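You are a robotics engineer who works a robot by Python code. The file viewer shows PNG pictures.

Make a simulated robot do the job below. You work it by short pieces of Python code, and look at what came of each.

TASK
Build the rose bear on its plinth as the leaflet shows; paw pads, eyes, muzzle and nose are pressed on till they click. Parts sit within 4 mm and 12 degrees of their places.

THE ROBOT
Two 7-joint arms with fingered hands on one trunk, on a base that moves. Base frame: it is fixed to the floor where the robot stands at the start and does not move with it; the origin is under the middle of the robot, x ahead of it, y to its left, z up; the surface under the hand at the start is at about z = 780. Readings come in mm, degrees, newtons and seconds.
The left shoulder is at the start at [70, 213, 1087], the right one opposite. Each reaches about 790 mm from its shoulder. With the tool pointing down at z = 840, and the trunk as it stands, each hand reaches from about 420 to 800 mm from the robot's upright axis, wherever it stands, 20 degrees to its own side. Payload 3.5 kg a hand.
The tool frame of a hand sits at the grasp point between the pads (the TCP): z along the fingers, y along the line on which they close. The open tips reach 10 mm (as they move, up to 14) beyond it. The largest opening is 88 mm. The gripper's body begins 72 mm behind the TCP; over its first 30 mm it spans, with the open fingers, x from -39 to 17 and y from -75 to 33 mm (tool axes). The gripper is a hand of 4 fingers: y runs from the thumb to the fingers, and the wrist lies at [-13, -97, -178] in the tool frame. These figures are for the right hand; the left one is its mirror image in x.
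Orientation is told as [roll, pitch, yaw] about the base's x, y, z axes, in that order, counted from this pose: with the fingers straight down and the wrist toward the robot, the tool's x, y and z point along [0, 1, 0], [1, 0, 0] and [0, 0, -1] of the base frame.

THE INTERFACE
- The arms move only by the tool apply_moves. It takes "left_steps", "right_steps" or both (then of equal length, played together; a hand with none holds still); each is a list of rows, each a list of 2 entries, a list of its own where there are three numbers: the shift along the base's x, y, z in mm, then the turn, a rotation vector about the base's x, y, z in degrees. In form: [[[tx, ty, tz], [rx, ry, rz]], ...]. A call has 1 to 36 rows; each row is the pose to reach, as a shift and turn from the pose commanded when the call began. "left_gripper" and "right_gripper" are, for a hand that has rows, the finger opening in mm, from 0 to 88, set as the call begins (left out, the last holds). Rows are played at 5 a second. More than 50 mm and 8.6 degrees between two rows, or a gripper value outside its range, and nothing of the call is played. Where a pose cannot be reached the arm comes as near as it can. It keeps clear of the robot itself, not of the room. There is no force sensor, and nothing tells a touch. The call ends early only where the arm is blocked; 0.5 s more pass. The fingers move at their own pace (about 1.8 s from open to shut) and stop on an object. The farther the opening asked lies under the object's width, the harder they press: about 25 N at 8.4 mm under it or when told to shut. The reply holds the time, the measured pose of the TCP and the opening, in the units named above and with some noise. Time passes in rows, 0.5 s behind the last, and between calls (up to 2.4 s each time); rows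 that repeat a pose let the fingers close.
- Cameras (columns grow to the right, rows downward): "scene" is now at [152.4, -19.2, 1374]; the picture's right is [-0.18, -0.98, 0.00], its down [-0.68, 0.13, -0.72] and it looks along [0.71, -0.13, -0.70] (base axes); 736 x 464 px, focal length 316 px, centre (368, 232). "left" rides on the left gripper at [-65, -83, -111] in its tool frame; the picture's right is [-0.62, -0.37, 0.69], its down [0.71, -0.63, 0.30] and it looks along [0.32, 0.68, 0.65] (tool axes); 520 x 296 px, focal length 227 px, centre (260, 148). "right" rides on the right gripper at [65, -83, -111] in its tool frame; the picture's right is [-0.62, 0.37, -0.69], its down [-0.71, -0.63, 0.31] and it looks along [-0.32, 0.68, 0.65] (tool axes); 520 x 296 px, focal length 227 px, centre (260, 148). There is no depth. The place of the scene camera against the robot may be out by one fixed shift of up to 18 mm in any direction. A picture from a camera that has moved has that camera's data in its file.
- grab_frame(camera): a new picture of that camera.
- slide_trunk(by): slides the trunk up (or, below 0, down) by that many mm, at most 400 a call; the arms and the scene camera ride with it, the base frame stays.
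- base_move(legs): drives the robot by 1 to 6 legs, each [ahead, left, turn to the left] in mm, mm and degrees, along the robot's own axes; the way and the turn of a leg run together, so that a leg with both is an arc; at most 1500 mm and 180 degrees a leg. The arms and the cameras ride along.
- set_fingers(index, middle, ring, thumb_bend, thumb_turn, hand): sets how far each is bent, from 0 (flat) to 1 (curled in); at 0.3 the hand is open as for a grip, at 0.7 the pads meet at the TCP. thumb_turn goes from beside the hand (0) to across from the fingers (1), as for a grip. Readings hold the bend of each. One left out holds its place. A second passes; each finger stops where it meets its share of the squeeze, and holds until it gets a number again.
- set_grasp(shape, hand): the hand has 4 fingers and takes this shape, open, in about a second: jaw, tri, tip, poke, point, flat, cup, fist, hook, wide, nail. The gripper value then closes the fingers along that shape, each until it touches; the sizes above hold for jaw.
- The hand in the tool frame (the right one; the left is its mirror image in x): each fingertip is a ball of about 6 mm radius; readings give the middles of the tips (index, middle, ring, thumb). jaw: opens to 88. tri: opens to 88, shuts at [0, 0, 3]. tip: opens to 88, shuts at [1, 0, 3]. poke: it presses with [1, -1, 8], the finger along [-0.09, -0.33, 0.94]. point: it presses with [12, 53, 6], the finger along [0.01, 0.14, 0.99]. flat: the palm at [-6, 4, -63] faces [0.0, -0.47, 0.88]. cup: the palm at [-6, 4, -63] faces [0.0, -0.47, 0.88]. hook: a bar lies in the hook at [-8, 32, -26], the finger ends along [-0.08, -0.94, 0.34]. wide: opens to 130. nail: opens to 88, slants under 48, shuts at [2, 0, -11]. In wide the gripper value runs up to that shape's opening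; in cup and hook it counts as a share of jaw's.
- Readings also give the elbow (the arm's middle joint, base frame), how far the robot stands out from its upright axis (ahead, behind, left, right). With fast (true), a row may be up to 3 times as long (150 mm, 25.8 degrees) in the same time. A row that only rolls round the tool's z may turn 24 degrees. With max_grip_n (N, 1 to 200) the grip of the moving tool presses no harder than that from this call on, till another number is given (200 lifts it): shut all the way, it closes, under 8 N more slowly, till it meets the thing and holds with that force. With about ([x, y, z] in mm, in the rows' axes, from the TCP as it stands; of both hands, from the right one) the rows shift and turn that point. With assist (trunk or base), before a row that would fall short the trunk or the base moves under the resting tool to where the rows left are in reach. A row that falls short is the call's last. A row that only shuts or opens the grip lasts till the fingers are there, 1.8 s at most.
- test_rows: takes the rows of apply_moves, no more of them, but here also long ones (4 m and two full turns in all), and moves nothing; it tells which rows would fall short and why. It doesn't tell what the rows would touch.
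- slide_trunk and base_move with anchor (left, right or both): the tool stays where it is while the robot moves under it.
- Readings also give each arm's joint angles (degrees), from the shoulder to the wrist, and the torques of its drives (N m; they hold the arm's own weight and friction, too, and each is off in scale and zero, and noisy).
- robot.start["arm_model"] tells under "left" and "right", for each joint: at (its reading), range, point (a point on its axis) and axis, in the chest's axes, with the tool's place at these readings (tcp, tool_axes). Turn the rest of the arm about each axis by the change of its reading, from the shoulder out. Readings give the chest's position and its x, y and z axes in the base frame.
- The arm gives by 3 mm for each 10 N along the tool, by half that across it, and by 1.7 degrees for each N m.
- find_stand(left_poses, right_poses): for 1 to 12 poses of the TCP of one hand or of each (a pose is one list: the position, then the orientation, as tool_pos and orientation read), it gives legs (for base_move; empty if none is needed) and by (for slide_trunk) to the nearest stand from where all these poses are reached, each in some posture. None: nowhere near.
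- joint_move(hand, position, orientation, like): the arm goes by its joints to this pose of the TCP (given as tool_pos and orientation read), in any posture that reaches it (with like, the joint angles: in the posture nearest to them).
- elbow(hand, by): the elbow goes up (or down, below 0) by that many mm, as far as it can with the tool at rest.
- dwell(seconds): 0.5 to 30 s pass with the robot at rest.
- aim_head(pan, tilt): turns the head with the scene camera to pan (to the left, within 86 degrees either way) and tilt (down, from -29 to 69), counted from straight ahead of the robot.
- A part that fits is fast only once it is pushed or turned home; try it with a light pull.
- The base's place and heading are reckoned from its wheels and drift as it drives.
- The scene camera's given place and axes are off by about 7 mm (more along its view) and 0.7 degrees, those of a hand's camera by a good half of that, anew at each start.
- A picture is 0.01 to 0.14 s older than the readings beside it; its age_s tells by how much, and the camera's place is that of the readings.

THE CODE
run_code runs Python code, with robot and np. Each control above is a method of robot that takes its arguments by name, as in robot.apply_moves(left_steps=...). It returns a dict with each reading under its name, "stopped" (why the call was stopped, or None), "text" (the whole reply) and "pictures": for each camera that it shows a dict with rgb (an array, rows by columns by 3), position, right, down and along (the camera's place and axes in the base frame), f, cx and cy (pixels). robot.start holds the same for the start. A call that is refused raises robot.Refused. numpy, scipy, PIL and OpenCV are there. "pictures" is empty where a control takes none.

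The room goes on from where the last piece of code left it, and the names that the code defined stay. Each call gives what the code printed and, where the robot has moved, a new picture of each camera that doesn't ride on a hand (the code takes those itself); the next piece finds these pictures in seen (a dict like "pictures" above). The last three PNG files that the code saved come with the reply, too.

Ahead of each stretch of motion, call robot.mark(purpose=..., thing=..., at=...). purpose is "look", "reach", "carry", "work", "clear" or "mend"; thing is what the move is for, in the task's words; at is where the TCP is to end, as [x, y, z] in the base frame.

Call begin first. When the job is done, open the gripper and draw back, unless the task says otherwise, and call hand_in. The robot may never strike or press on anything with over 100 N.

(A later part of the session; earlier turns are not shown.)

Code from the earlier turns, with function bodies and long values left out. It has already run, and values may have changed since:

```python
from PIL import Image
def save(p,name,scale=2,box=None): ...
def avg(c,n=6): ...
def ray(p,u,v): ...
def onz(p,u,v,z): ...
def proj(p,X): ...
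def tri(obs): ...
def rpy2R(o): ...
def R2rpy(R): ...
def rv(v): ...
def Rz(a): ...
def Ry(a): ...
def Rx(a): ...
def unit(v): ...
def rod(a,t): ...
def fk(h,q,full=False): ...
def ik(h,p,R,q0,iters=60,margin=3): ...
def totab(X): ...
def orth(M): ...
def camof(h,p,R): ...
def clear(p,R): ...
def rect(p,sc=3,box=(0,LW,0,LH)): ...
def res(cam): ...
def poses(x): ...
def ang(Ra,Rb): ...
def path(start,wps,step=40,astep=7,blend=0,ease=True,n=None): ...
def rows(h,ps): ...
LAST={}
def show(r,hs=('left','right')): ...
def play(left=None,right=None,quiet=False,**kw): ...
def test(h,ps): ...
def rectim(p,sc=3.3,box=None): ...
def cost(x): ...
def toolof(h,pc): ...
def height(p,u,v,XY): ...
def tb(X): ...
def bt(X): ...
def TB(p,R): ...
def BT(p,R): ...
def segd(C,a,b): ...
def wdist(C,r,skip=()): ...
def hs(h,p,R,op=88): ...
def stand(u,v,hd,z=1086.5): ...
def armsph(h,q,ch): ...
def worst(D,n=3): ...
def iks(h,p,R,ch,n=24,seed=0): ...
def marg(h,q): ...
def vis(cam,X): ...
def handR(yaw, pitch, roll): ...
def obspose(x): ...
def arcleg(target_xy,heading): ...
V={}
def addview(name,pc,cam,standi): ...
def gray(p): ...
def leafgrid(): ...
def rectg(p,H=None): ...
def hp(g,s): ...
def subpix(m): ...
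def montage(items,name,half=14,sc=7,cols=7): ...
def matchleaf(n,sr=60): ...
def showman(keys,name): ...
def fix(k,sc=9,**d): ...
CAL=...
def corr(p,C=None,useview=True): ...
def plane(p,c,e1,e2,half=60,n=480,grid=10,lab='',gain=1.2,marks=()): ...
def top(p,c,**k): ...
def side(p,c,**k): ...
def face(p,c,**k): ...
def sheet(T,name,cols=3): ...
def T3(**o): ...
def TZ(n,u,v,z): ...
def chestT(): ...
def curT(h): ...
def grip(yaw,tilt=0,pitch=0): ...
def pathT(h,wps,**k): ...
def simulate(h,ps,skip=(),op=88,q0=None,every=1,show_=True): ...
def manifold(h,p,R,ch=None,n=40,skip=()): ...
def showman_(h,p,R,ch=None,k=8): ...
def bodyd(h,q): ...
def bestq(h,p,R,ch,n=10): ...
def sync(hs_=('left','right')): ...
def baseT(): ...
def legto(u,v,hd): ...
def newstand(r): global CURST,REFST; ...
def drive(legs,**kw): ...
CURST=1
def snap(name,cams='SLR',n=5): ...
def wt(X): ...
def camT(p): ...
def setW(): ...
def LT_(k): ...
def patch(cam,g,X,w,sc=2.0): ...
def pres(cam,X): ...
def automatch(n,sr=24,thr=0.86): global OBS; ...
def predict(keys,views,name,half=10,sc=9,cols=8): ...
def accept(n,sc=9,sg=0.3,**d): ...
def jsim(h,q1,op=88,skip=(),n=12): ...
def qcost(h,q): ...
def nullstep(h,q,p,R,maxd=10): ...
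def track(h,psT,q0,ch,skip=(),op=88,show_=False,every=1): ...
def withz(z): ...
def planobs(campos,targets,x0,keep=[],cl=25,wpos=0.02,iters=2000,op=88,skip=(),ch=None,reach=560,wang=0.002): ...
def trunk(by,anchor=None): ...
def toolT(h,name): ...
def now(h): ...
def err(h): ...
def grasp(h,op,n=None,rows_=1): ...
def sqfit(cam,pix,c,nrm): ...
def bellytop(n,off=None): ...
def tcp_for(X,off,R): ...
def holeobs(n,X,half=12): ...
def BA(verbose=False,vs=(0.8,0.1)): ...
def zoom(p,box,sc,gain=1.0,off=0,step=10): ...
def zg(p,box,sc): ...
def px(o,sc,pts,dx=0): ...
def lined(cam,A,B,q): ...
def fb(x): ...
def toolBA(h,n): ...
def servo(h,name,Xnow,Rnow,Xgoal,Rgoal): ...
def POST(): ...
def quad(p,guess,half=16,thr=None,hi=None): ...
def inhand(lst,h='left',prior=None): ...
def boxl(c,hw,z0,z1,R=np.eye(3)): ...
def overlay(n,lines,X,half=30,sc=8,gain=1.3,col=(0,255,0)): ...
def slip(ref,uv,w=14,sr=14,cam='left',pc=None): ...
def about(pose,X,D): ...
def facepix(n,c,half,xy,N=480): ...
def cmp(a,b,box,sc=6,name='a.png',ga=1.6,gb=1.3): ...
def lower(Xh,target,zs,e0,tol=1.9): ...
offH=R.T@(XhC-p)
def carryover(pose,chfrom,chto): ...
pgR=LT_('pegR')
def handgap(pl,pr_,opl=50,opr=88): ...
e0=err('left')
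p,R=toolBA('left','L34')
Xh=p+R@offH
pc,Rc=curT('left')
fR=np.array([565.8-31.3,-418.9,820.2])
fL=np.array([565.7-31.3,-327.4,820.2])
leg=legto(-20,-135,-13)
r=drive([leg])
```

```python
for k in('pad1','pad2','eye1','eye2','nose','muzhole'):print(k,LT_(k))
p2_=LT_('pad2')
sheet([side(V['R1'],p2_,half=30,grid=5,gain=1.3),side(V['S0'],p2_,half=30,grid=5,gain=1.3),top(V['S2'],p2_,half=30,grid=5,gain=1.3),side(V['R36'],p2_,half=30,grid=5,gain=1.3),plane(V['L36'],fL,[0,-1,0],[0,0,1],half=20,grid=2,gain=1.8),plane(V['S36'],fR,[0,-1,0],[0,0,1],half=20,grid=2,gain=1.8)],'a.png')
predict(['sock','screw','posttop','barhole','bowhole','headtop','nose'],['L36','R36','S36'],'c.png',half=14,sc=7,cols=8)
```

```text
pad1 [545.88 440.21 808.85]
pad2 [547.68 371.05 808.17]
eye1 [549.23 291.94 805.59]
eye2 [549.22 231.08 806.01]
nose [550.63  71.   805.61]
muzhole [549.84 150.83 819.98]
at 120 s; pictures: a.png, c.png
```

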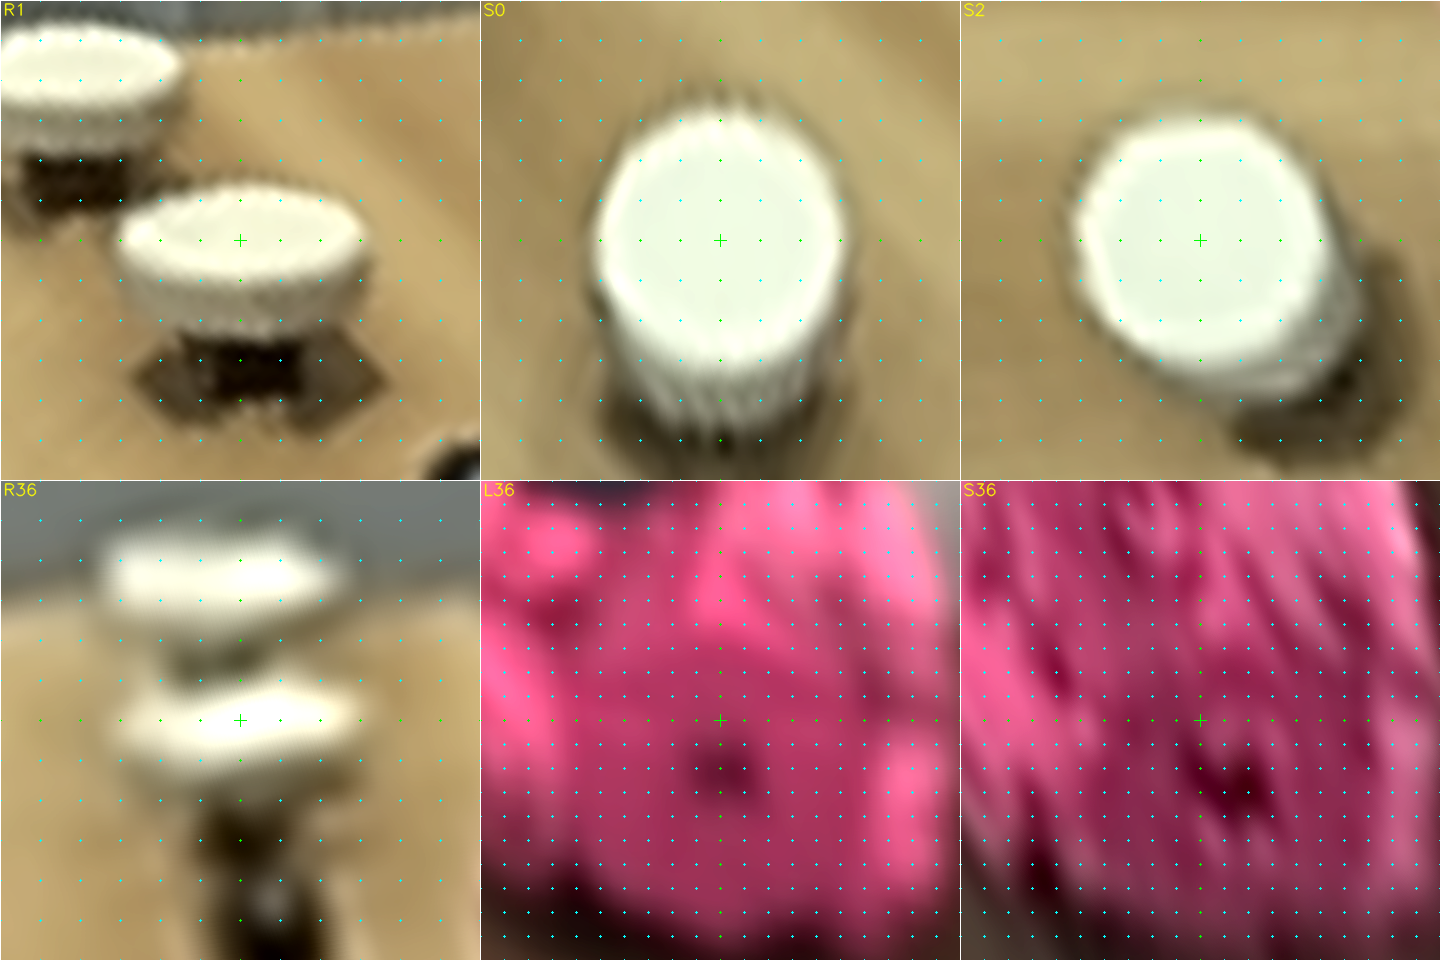

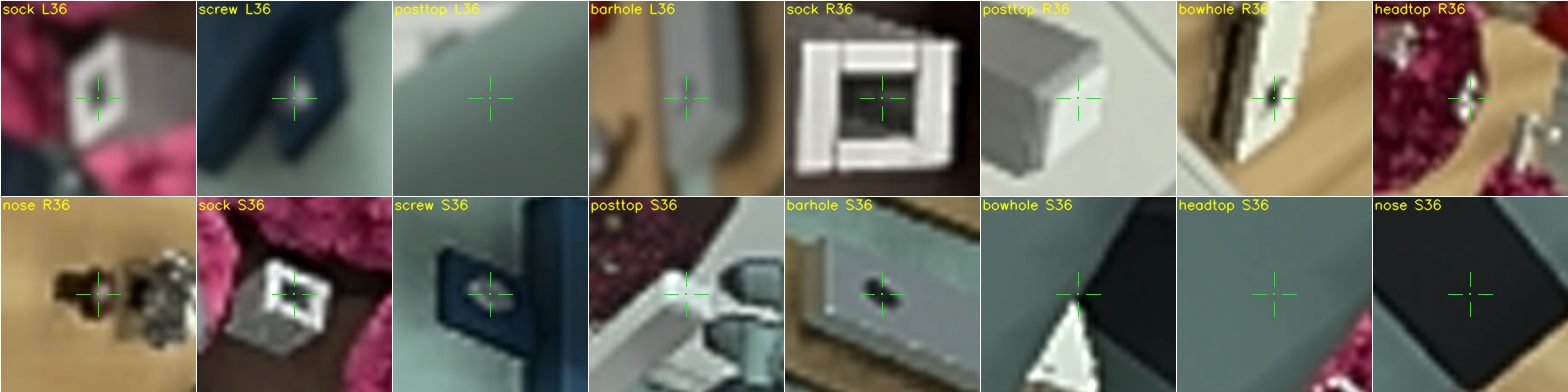

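```python
accept('L36',sc=7,sock=(-1,-3),screw=(2,-4));accept('R36',sc=7,sock=(-5,7),bowhole=(0,0));accept('S36',sc=7,sock=(1,2),screw=(0,1),barhole=(-2,-1));BA()
Rp=grip(0);pp=LT_('pad2');pp[2]=805.5+3;ppre=pp+[-8,0,62]
ps=pathT('left',[([480,-60,985],grip(-40,-8)),(ppre+[0,0,130],Rp)],blend=1.5)
t=test('left',ps);print(len(ps),t);print(track('left',[BT(*q) for q in ps],LAST['left_joint angles'],chestT(),op=55,show_=True,every=3)[1])
pr,Rr=curT('right');print(worst(wdist(*hs('right',pr-[0,0,130],Rr)),5))
```

```text
18 every row is in reach
left fingertips at the last pose, as now bent (base frame): [[613.0, 291.0, 998.0], [614.0, 305.0, 997.0], [577.0, 324.0, 1047.0], [547.0, 307.0, 998.0]]
0 [ 463. -239.  904.] [121.   1.  37. 110.  23.  24. -38.] 0.1 [('legL', 92), ('plinth', 103)] [('table', 258)] 161
3 [ 473. -132.  951.] [121.  32.  48. 123.  39.  24. -46.] 0.0 [('table', 155), ('head', 181)] [('head', 299)] 225
6 [486. -22. 983.] [131.  56.  45. 128.  45.  18. -53.] 0.0 [('head', 137), ('front', 184)] [('head', 306)] 253
9 [501.  94. 990.] [127.  80.  57. 122.  59.  14. -66.] 0.0 [('head', 139), ('muz', 165)] [('muz', 320)] 268
12 [517. 210. 995.] [101.  92.  88. 108.  63.   9. -79.] 0.0 [('heart', 133), ('muz', 165)] [('heart', 311)] 267
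15 [533. 326. 999.] [ 98.  93.  92.  86.  63.   2. -90.] 0.0 [('heart', 139), ('ear2', 154)] [('heart', 317)] 266
17 [ 540.  371. 1000.] [102.  91.  90.  74.  64.   0. -95.] 0.0 [('ear2', 152), ('ear1', 159)] [('heart', 327)] 267
[ -0.  16.  92. 258. 161.]
[('belly', 34), ('legL', 44), ('legR', 45), ('post', 53), ('bluepost', 57)]
at 120 s; pictures: scene
```

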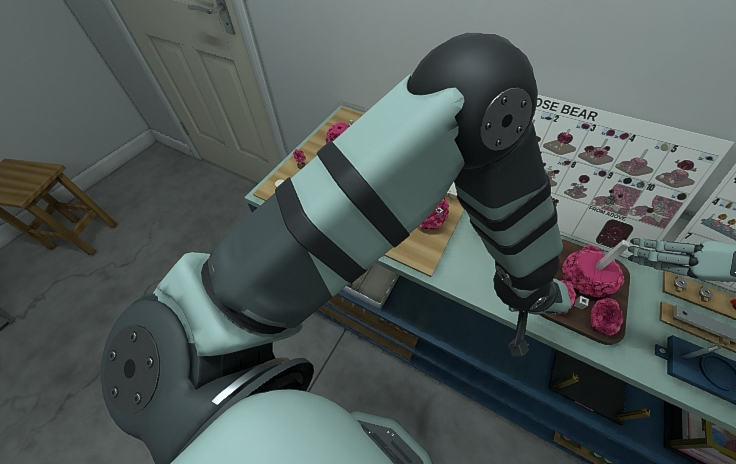

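```python
robot.mark(purpose="reach",thing="paw pad",at=tb(pp).round().tolist())
r=play(left=ps,left_gripper=46);snap('37','L',6)
trunk(-130)
snap('38',n=8)
for n in('S38','R38'):automatch(n)
BA();save(V['L38'],'b.png',2.5);save(V['R38'],'a.png',2.5);print(curT('left')[0],curT('right')[0])
predict(['pad1','pad2','eye1','eye2','muzhole','nose','headtop','sock','bowhole'],['L37','L38','S38','R38'],'c.png',half=20,sc=5,cols=8)
```

```text
left pos [ 580.2  300.8 1001.5] rpy [0.1, 0.2, -7.2] err [-0.55 -0.98  1.  ] [ 0.12  0.19 -0.06] open 45.1 
  q [154.5, 45.7, -43.8, 84.1, -18.3, -18.9, -38.5] elb [271.9, 219.8, 1356.0] tq [7.93, -12.96, 0.8, -4.3, -0.45, 0.4, 0.09]
  t 124.9 chest [-34.2, -130.8, 1192.4] base [-38.1, -130.6, -20.0]
left pos [579.5 302.6 872.2] rpy [0.1, 0.1, -7.2] err [0.33 0.22 0.6 ] [ 0.07 -0.    0.05] open 45.1 
  q [154.6, 45.8, -43.7, 83.9, -18.0, -19.0, -38.7] elb [270.0, 222.8, 1226.4] tq [7.04, -12.19, 1.41, -4.87, -0.52, 0.4, 0.07]
right pos [ 523.2 -456.4  896.4] rpy [-46.3, -2.4, 116.5] err [ 0.53 -0.47 -1.28] [-0.09  0.12  0.11] open 87.5 
  q [86.1, 16.1, 53.1, 17.0, -56.8, -85.6, -106.5] elb [203.4, -509.0, 1025.6] tq [15.06, -0.77, 2.23, -2.76, -0.37, 0.57, -0.03]
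  t 127.1 chest [-34.5, -131.8, 1063.0] base [-38.1, -130.6, -20.0]
S38 201 198 shift px [-0.26  0.04]
R38 few 0
[538.53 371.27 871.6 ] [ 576.62 -388.19  897.68]
at 127 s; pictures: scene, b.png, a.png, c.png
```

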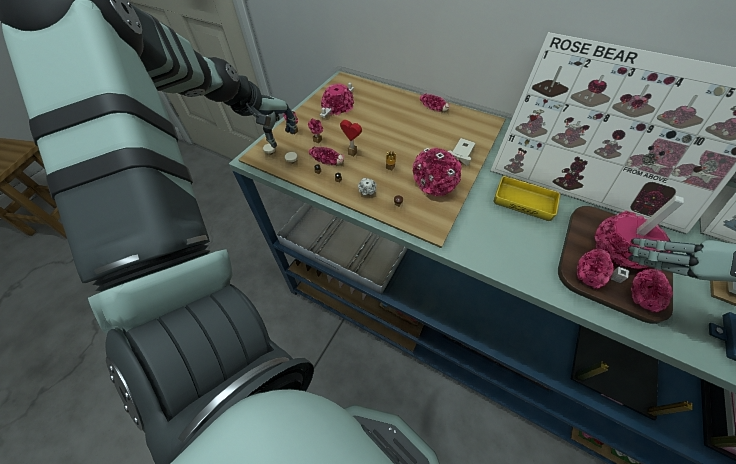

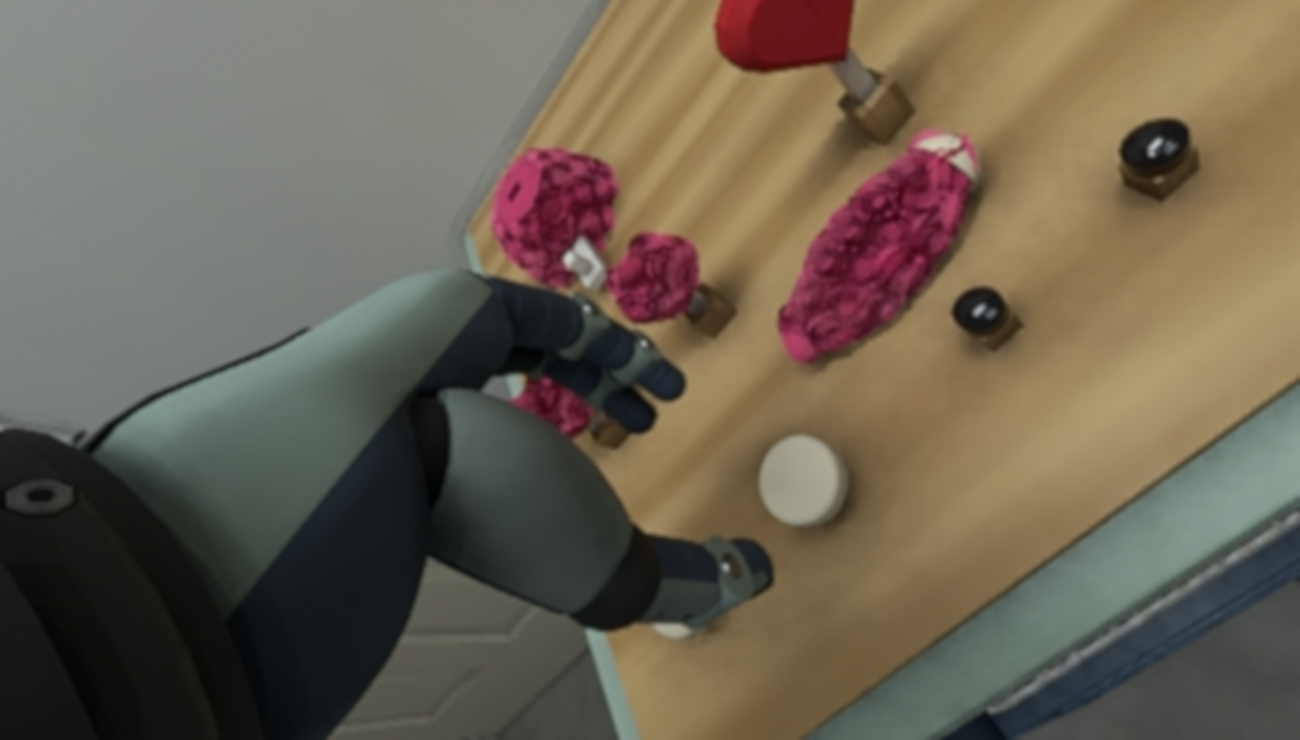

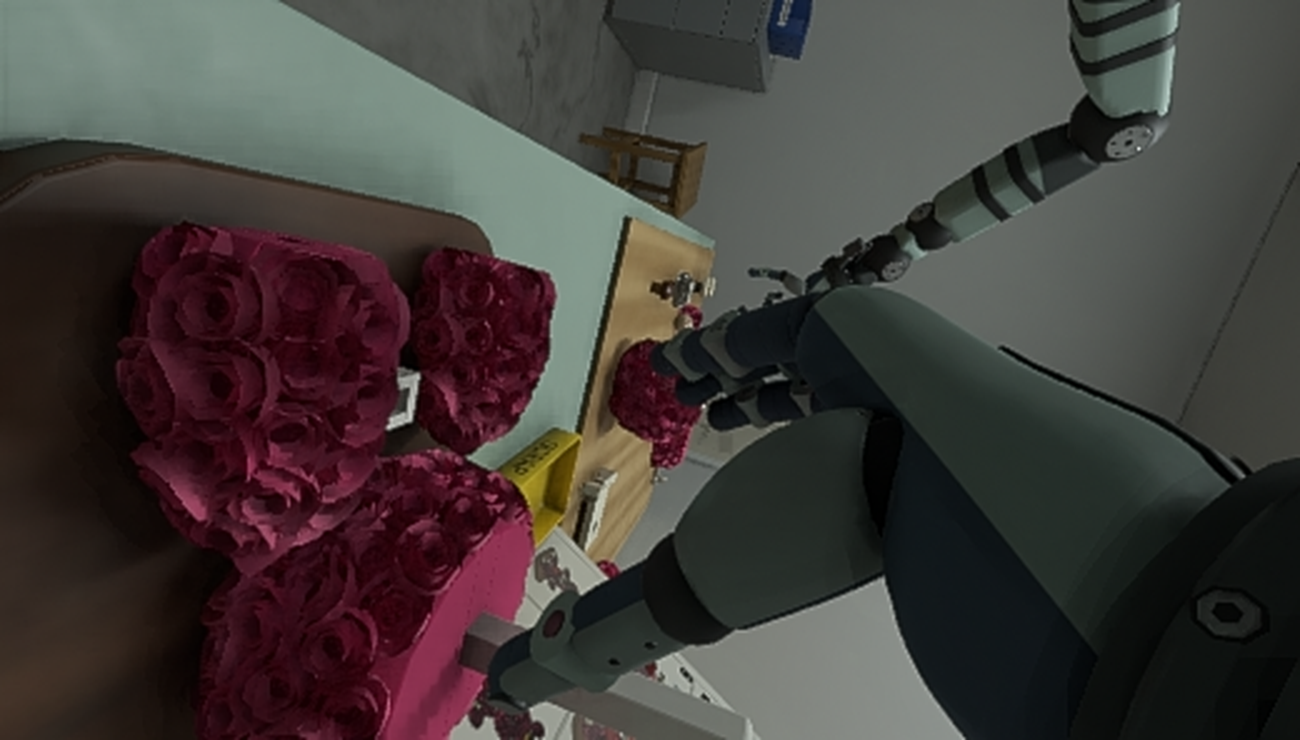

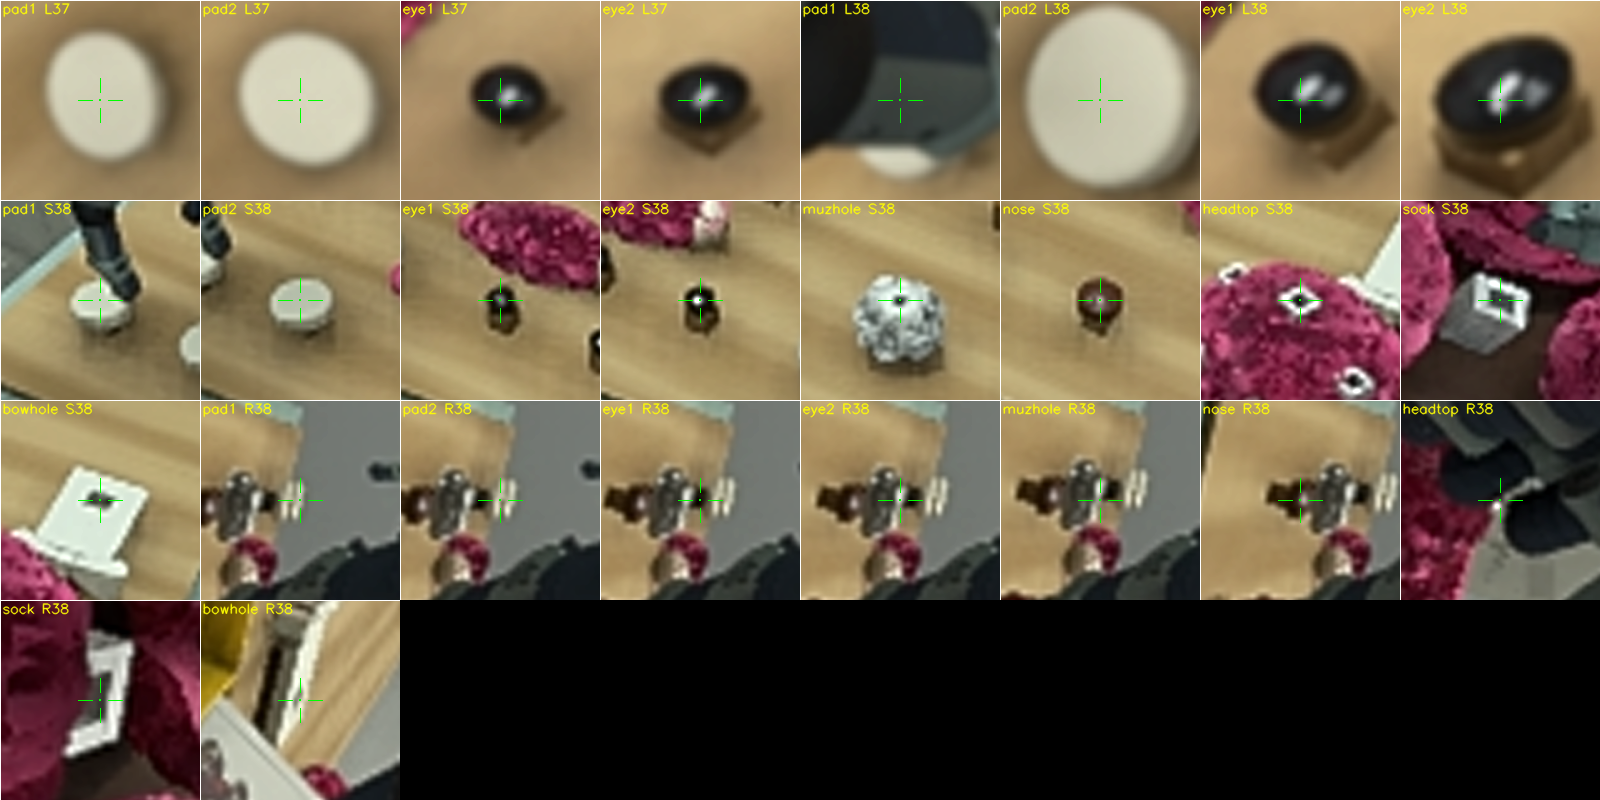

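```python
import inspect
save(V['L38'],'a.png',2.5);save(V['R38'],'b.png',2.5);save(V['S38'],'c.png',2)
print(curT('left'),curT('right'))
print(LAST.keys())
```

```text
(array([538.53, 371.27, 871.6 ]), array([[ 0.,  1., -0.],
       [ 1., -0.,  0.],
       [ 0., -0., -1.]])) (array([ 576.62, -388.19,  897.68]), array([[-0.59, -0.55,  0.59],
       [-0.35,  0.83,  0.42],
       [-0.72,  0.04, -0.69]]))
dict_keys(['stopped', 'text', 'time_s', 'left_tool_pos', 'left_orientation', 'left_opening', 'left_shape', 'left_bend', 'left_fingertips', 'left_joint angles', 'left_joint torques', 'left_elbow', 'right_tool_pos', 'right_orientation', 'right_opening', 'right_shape', 'right_bend', 'right_fingertips', 'right_joint angles', 'right_joint torques', 'right_elbow', "right joints allow a turn about the tool's z of", 'trunk travel left (down, up)', 'robot x, y, heading', 'stands out', 'chest position', 'chest axes', 'head pan, tilt', 'pictures', "left joints allow a turn about the tool's z of"])
at 127 s; pictures: a.png, b.png, c.png
```

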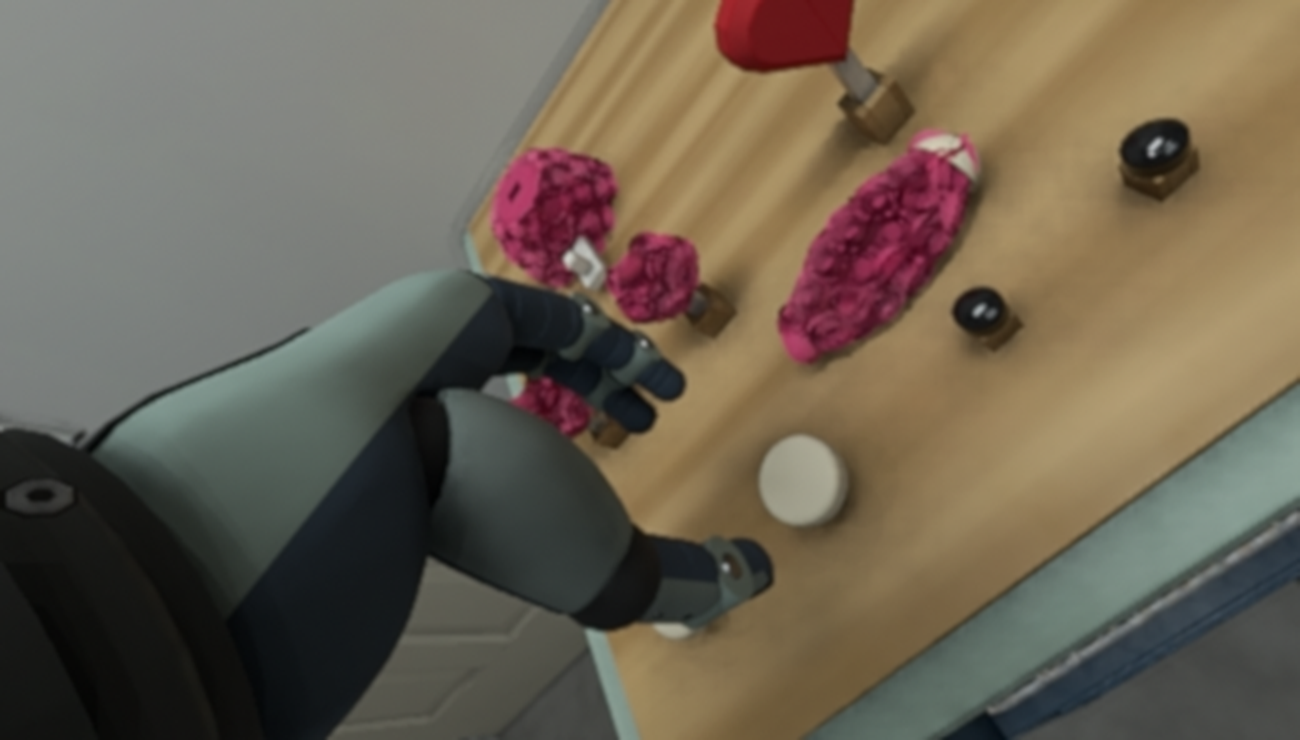

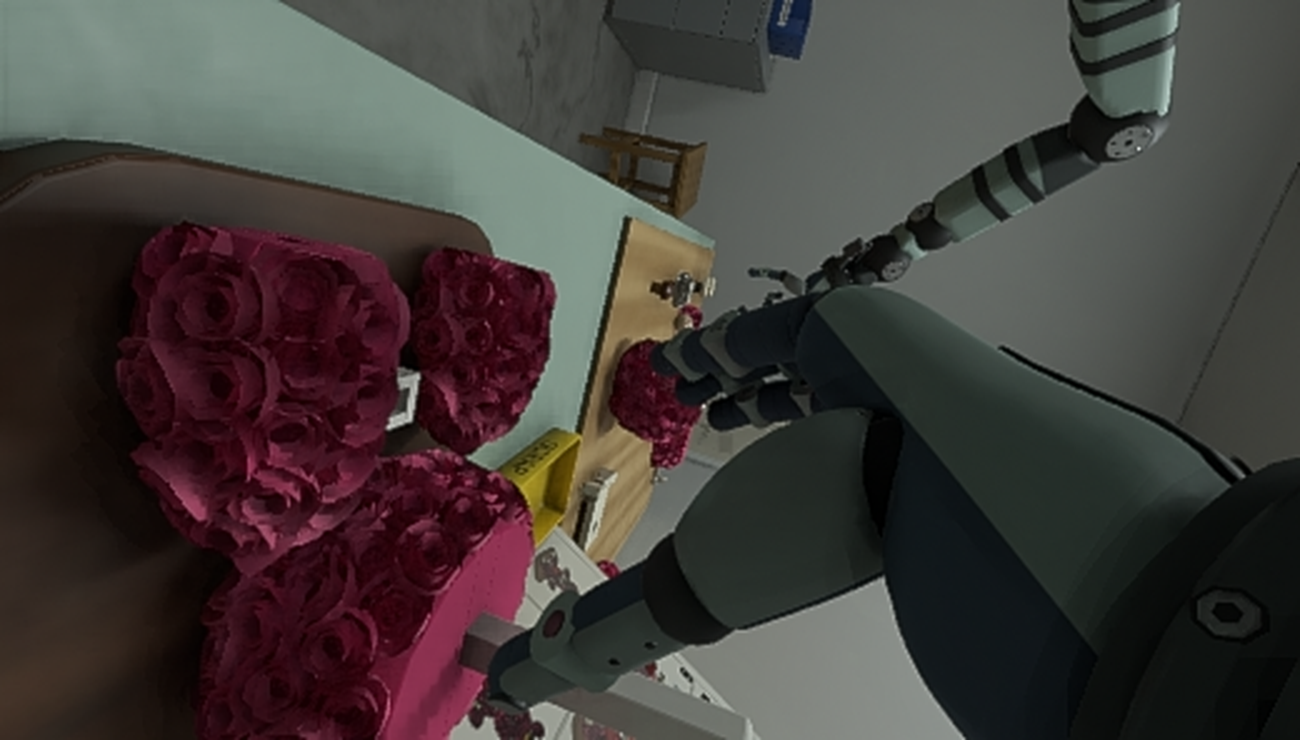

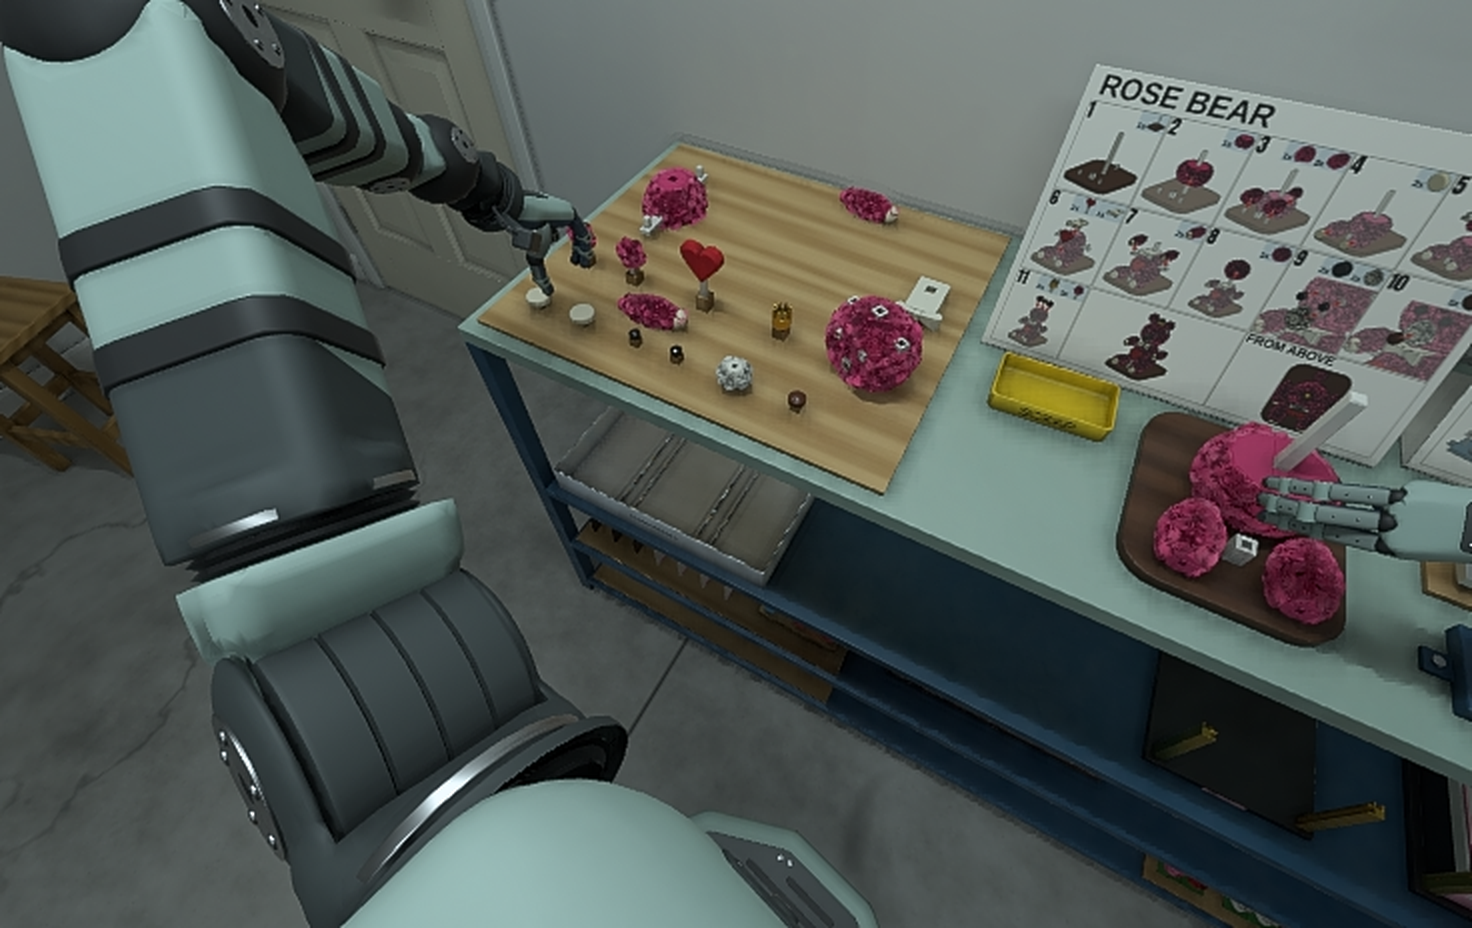

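```python
accept('L38',sc=5,pad2=(7,-3));accept('L37',sc=5,pad2=(6,-2),pad1=(2,-5))
BA()
for k in ['pad1','pad2','eye1','eye2']: print(k,LT_(k))
circ=lambda r,c=(0,0):[(c[0]+r*np.cos(a),c[1]+r*np.sin(a)) for a in np.linspace(0,2*np.pi,60)]
T=[]
for n in ['L38','L37','S38']:
    T.append(top(V[n],LT_('pad2'),half=30,n=420,marks=[(circ(15.5),(255,0,0))]))
for n in ['L38','L37','S38']:
    T.append(top(V[n],LT_('pad1'),half=30,n=420,marks=[(circ(15.5),(255,0,0))]))
sheet(T,'a.png',3)
print([n for n in V if n[0] in 'LS'])
for n in ['L38','L37']: print(camT(V[n])['position'])
```

```text
pad1 [546.25 439.91 808.75]
pad2 [547.15 370.19 808.66]
eye1 [549.19 291.59 805.71]
eye2 [549.22 230.82 806.07]
['S0', 'S2', 'S3', 'L0', 'S4', 'S5', 'L2', 'S6', 'L6', 'S7', 'L7', 'L8', 'S8', 'L9', 'S9', 'L10', 'S10', 'S11', 'L11', 'S12', 'L12', 'S13', 'L13', 'L14', 'L15', 'L16', 'S17', 'L17', 'L18', 'L19', 'L20', 'L21', 'L22', 'L23', 'L24', 'L25', 'S25', 'L26', 'L27', 'L28', 'L29', 'S29', 'L30', 'S30', 'L31', 'L32', 'L33', 'L34', 'S35', 'L35', 'S36', 'L36', 'L37', 'S38', 'L38']
[455.48 307.77 987.57]
[ 455.87  306.74 1115.88]
at 127 s; pictures: a.png
```

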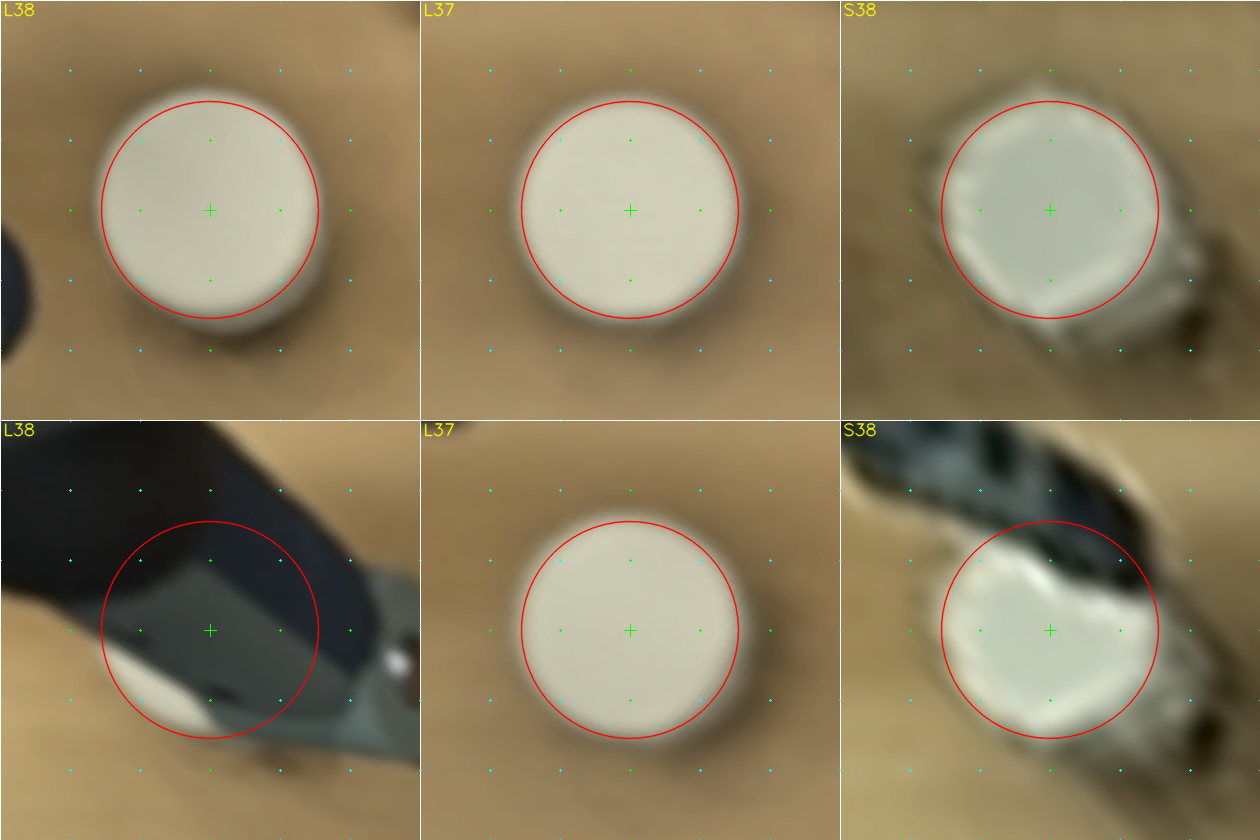

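```python
print(LAST['left_fingertips'],LAST['left_opening'],LAST['left_bend'])
print('toolBA',toolBA('left','L38')); print('toolT',toolT('left','L38')); print(curT('left'))
T=[]
for n in V:
    if n.startswith('_'): continue
    cam=camT(V[n]);X=LT_('pad2');d=X-cam['position'];uv=proj(cam,X)
    if d@cam['along']>0 and 5<uv[0]<V[n]['rgb'].shape[1]-5 and 5<uv[1]<V[n]['rgb'].shape[0]-5:
        print(n,round(np.linalg.norm(d)),'elev',round(np.degrees(np.arcsin(-d[2]/np.linalg.norm(d)))),end=' | ')
```

```text
[[-6.1, 29.0, 2.2], [7.8, 29.7, 2.8], [21.2, -6.0, -46.1], [0.7, -29.0, 2.6]] 45.1 [0.49, 0.49, 0.95, 0.49, 1.0]
toolBA (array([538.58, 371.79, 871.75]), array([[ 0.,  1., -0.],
       [ 1., -0.,  0.],
       [ 0., -0., -1.]]))
toolT (array([538.5 , 371.49, 871.6 ]), array([[ 0.,  1., -0.],
       [ 1., -0.,  0.],
       [ 0., -0., -1.]]))
(array([538.5 , 371.49, 871.6 ]), array([[ 0.,  1., -0.],
       [ 1., -0.,  0.],
       [ 0., -0., -1.]]))
S0 791 elev 46 | S2 778 elev 44 | S3 778 elev 43 | L0 488 elev 44 | R1 609 elev 20 | S5 823 elev 42 | S6 775 elev 46 | S7 851 elev 51 | S8 851 elev 51 | S9 851 elev 51 | S10 850 elev 51 | S11 851 elev 51 | S12 852 elev 51 | S13 852 elev 51 | S17 851 elev 51 | S25 851 elev 51 | S29 853 elev 51 | S30 851 elev 51 | S35 854 elev 51 | S36 927 elev 45 | R36 932 elev 15 | L37 327 elev 70 | S38 838 elev 39 | L38 210 elev 58 | R38 906 elev 7 |
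at 127 s; pictures: none, as the robot has not moved
```

```python
T=[]
for n in ['R1','R36','R38','L0','L38','S38']:
    T.append(side(V[n],LT_('pad2'),half=30,n=420,grid=5))
sheet(T,'a.png',3)
```

```text
at 127 s; pictures: a.png
```

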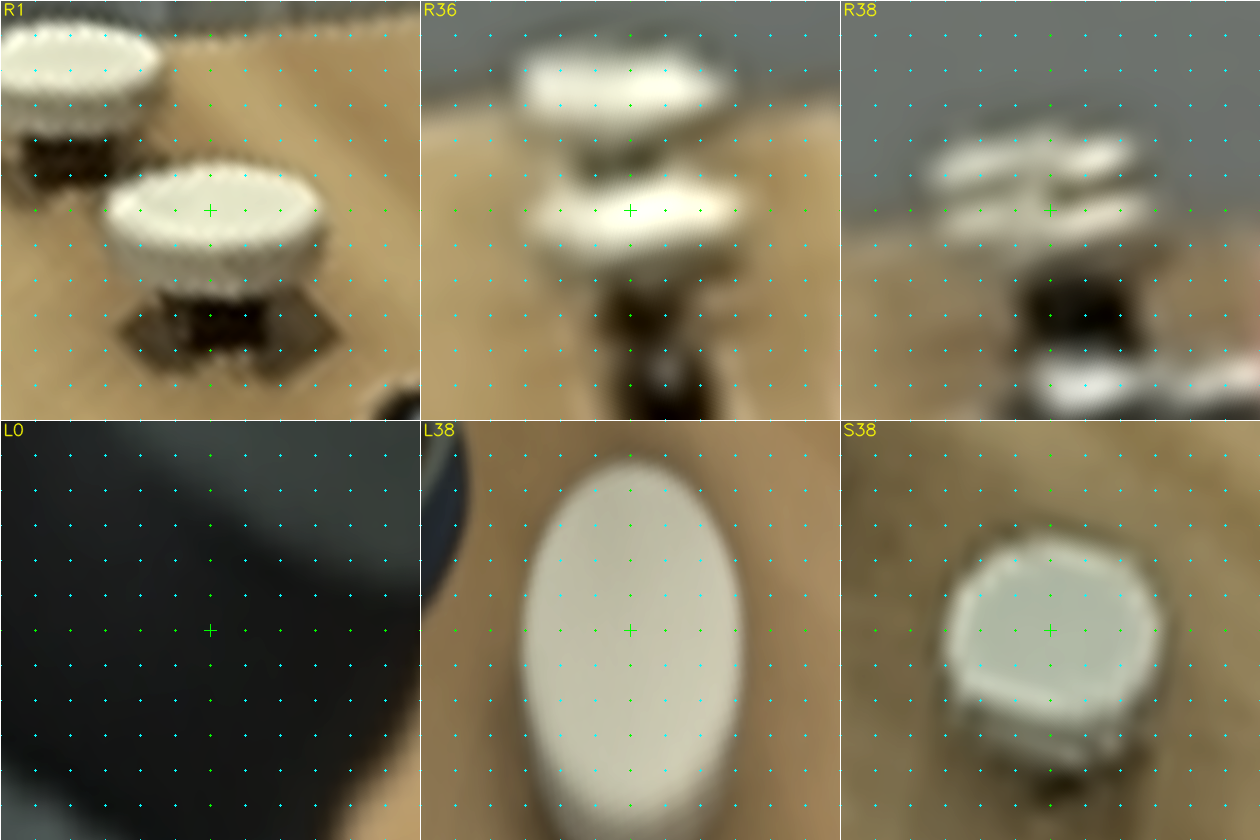

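```python
Rp=grip(0)
G=np.array([546.6,369.4,808.0])
robot.mark(purpose='reach',thing='paw pad',at=tb(G).round().tolist())
ps=pathT('left',[(G+[0,0,28],Rp),(G,Rp)],step=22,blend=0.5)
print(len(ps),test('left',ps)[:300])
r=play(left=ps)
e=err('left')
snap('39','L',4);automatch('L39');save(V['L39'],'a.png',2.5)
```

```text
5 every row is in reach
left fingertips at the last pose, as now bent (base frame): [[616.0, 288.0, 804.0], [618.0, 302.0, 804.0], [585.0, 320.0, 853.0], [559.0, 302.0, 804.0]]
left pos [589.2 298.2 806.9] rpy [0.1, 0.2, -7.2] err [ 2.26 -1.1  -1.1 ] [ 0.12  0.19 -0.06] open 45.1 
  q [143.5, 51.8, -36.2, 80.2, -18.3, -13.6, -40.3] elb [293.9, 231.7, 1183.2] tq [8.34, -11.42, 1.17, -4.35, -0.64, 0.4, 0.05]
  t 128.3 chest [-34.0, -131.7, 1063.0] base [-38.1, -130.6, -20.0]
left at [547.23 369.81 807.93] err [ 0.63  0.41 -0.07] [-0.02  0.1  -0.09]
L39 few 0
at 128 s; pictures: scene, a.png
```

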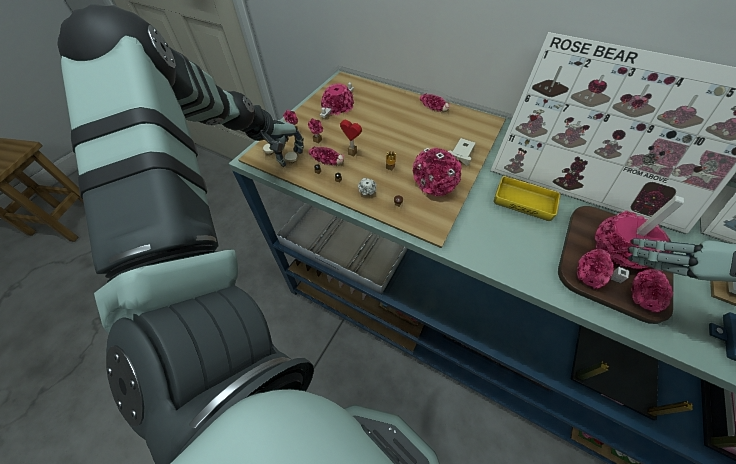

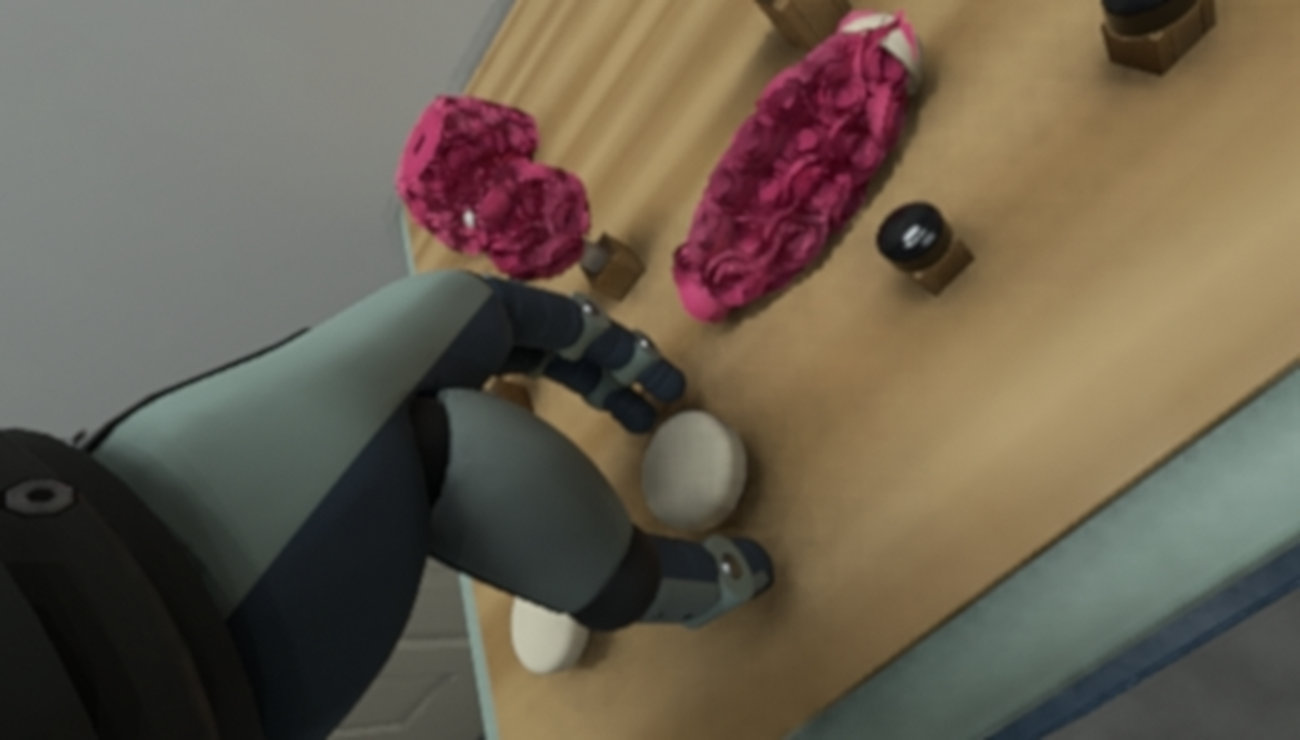

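```python
def circ3(c,r,e1=(1,0,0),e2=(0,1,0),n=36):
    a=np.linspace(0,2*np.pi,n+1);P=np.asarray(c,float)+r*(np.outer(np.cos(a),e1)+np.outer(np.sin(a),e2));return list(zip(P[:-1],P[1:]))
c=np.array([547.4,370.3,808.7])
p,R=toolBA('left','L39')
L=circ3(c,16)+circ3(c-[0,0,7],16)
for t in np.array(LAST['left_fingertips'])[[0,1,3]]:
    X=p+R@t;print(X);d=unit(X-camT(V['L39'])['position']);e1=unit(np.cross(d,[0,0,1]));L+=circ3(X,6,e1,np.cross(d,e1))
Image.fromarray(overlay('L39',L,c,half=55,sc=8,gain=1.4)).save('a.png')
```

```text
[576.22 363.67 805.68]
[576.94 377.57 805.08]
[518.23 370.55 805.38]
at 128 s; pictures: a.png
```

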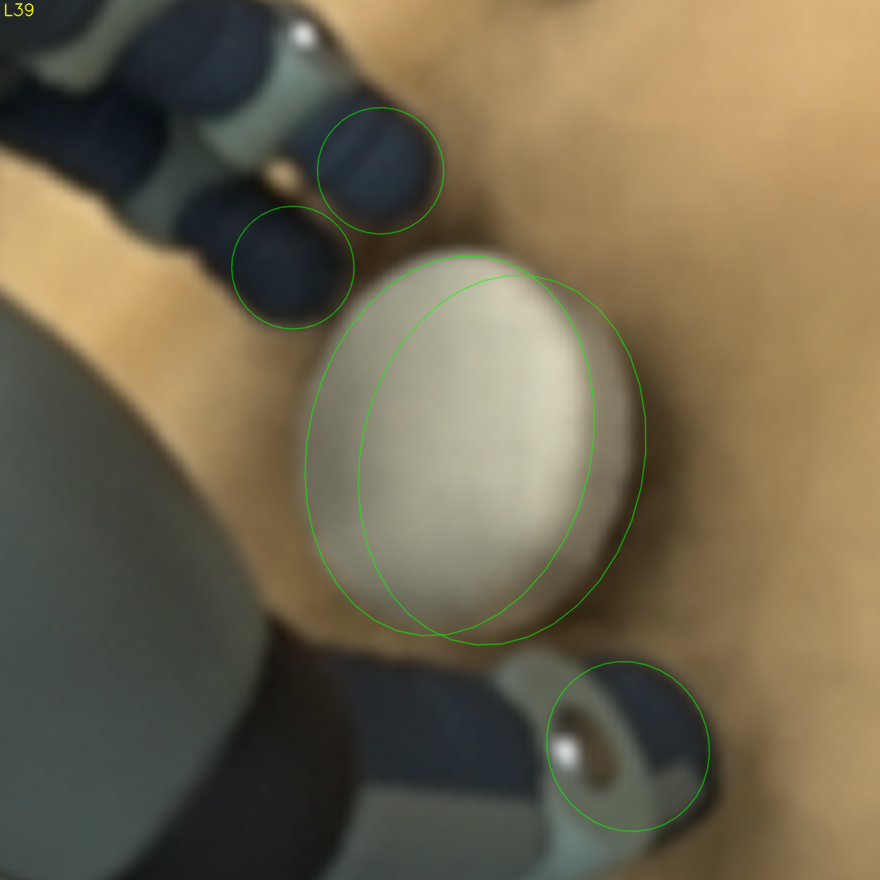

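```python
r=grasp('left',20,20);err('left')
snap('40','L',3)
pc,Rc=curT('left')
robot.mark(purpose='carry',thing='paw pad',at=tb(pc+[0,0,45]).round().tolist())
r=play(left=[TB(pc+[0,0,z],Rc) for z in (5,13,26,45)]);err('left');print(r['left_fingertips'])
snap('41','LS',4)
sheet([zoom(V[n],(200,120,360,280),4,1.3) for n in ('L39','L40','L41')],'a.png',3)
```

```text
open 23.7 tips [[-7.4, 18.9, 3.5], [7.6, 19.2, 3.0], [20.9, -5.3, -50.3], [0.5, -18.6, 1.3]] bend [0.58, 0.59, 0.98, 0.59, 1.0] t 129.6
left at [546.91 369.68 807.69] err [ 0.31  0.28 -0.31] [-0.01  0.07 -0.08]
left pos [588.6 300.1 851.2] rpy [0.1, 0.1, -7.2] err [ 1.66  0.8  -1.8 ] [ 0.11  0.09 -0.06] open 25.2 
  q [150.3, 47.5, -40.7, 82.0, -18.2, -17.4, -38.4] elb [285.3, 223.9, 1214.1] tq [7.4, -11.64, 1.31, -4.7, -0.43, 0.24, 0.13]
  t 130.9 chest [-34.3, -132.0, 1063.0] base [-38.1, -130.6, -20.0]
left at [547.3  370.12 852.82] err [ 0.7   0.72 -0.18] [ 0.18  0.06 -0.08]
[[-7.5, 18.2, 3.3], [7.1, 19.4, 3.3], [20.5, -2.9, -54.9], [0.3, -19.4, 2.4]]
at 131 s; pictures: scene, a.png
```

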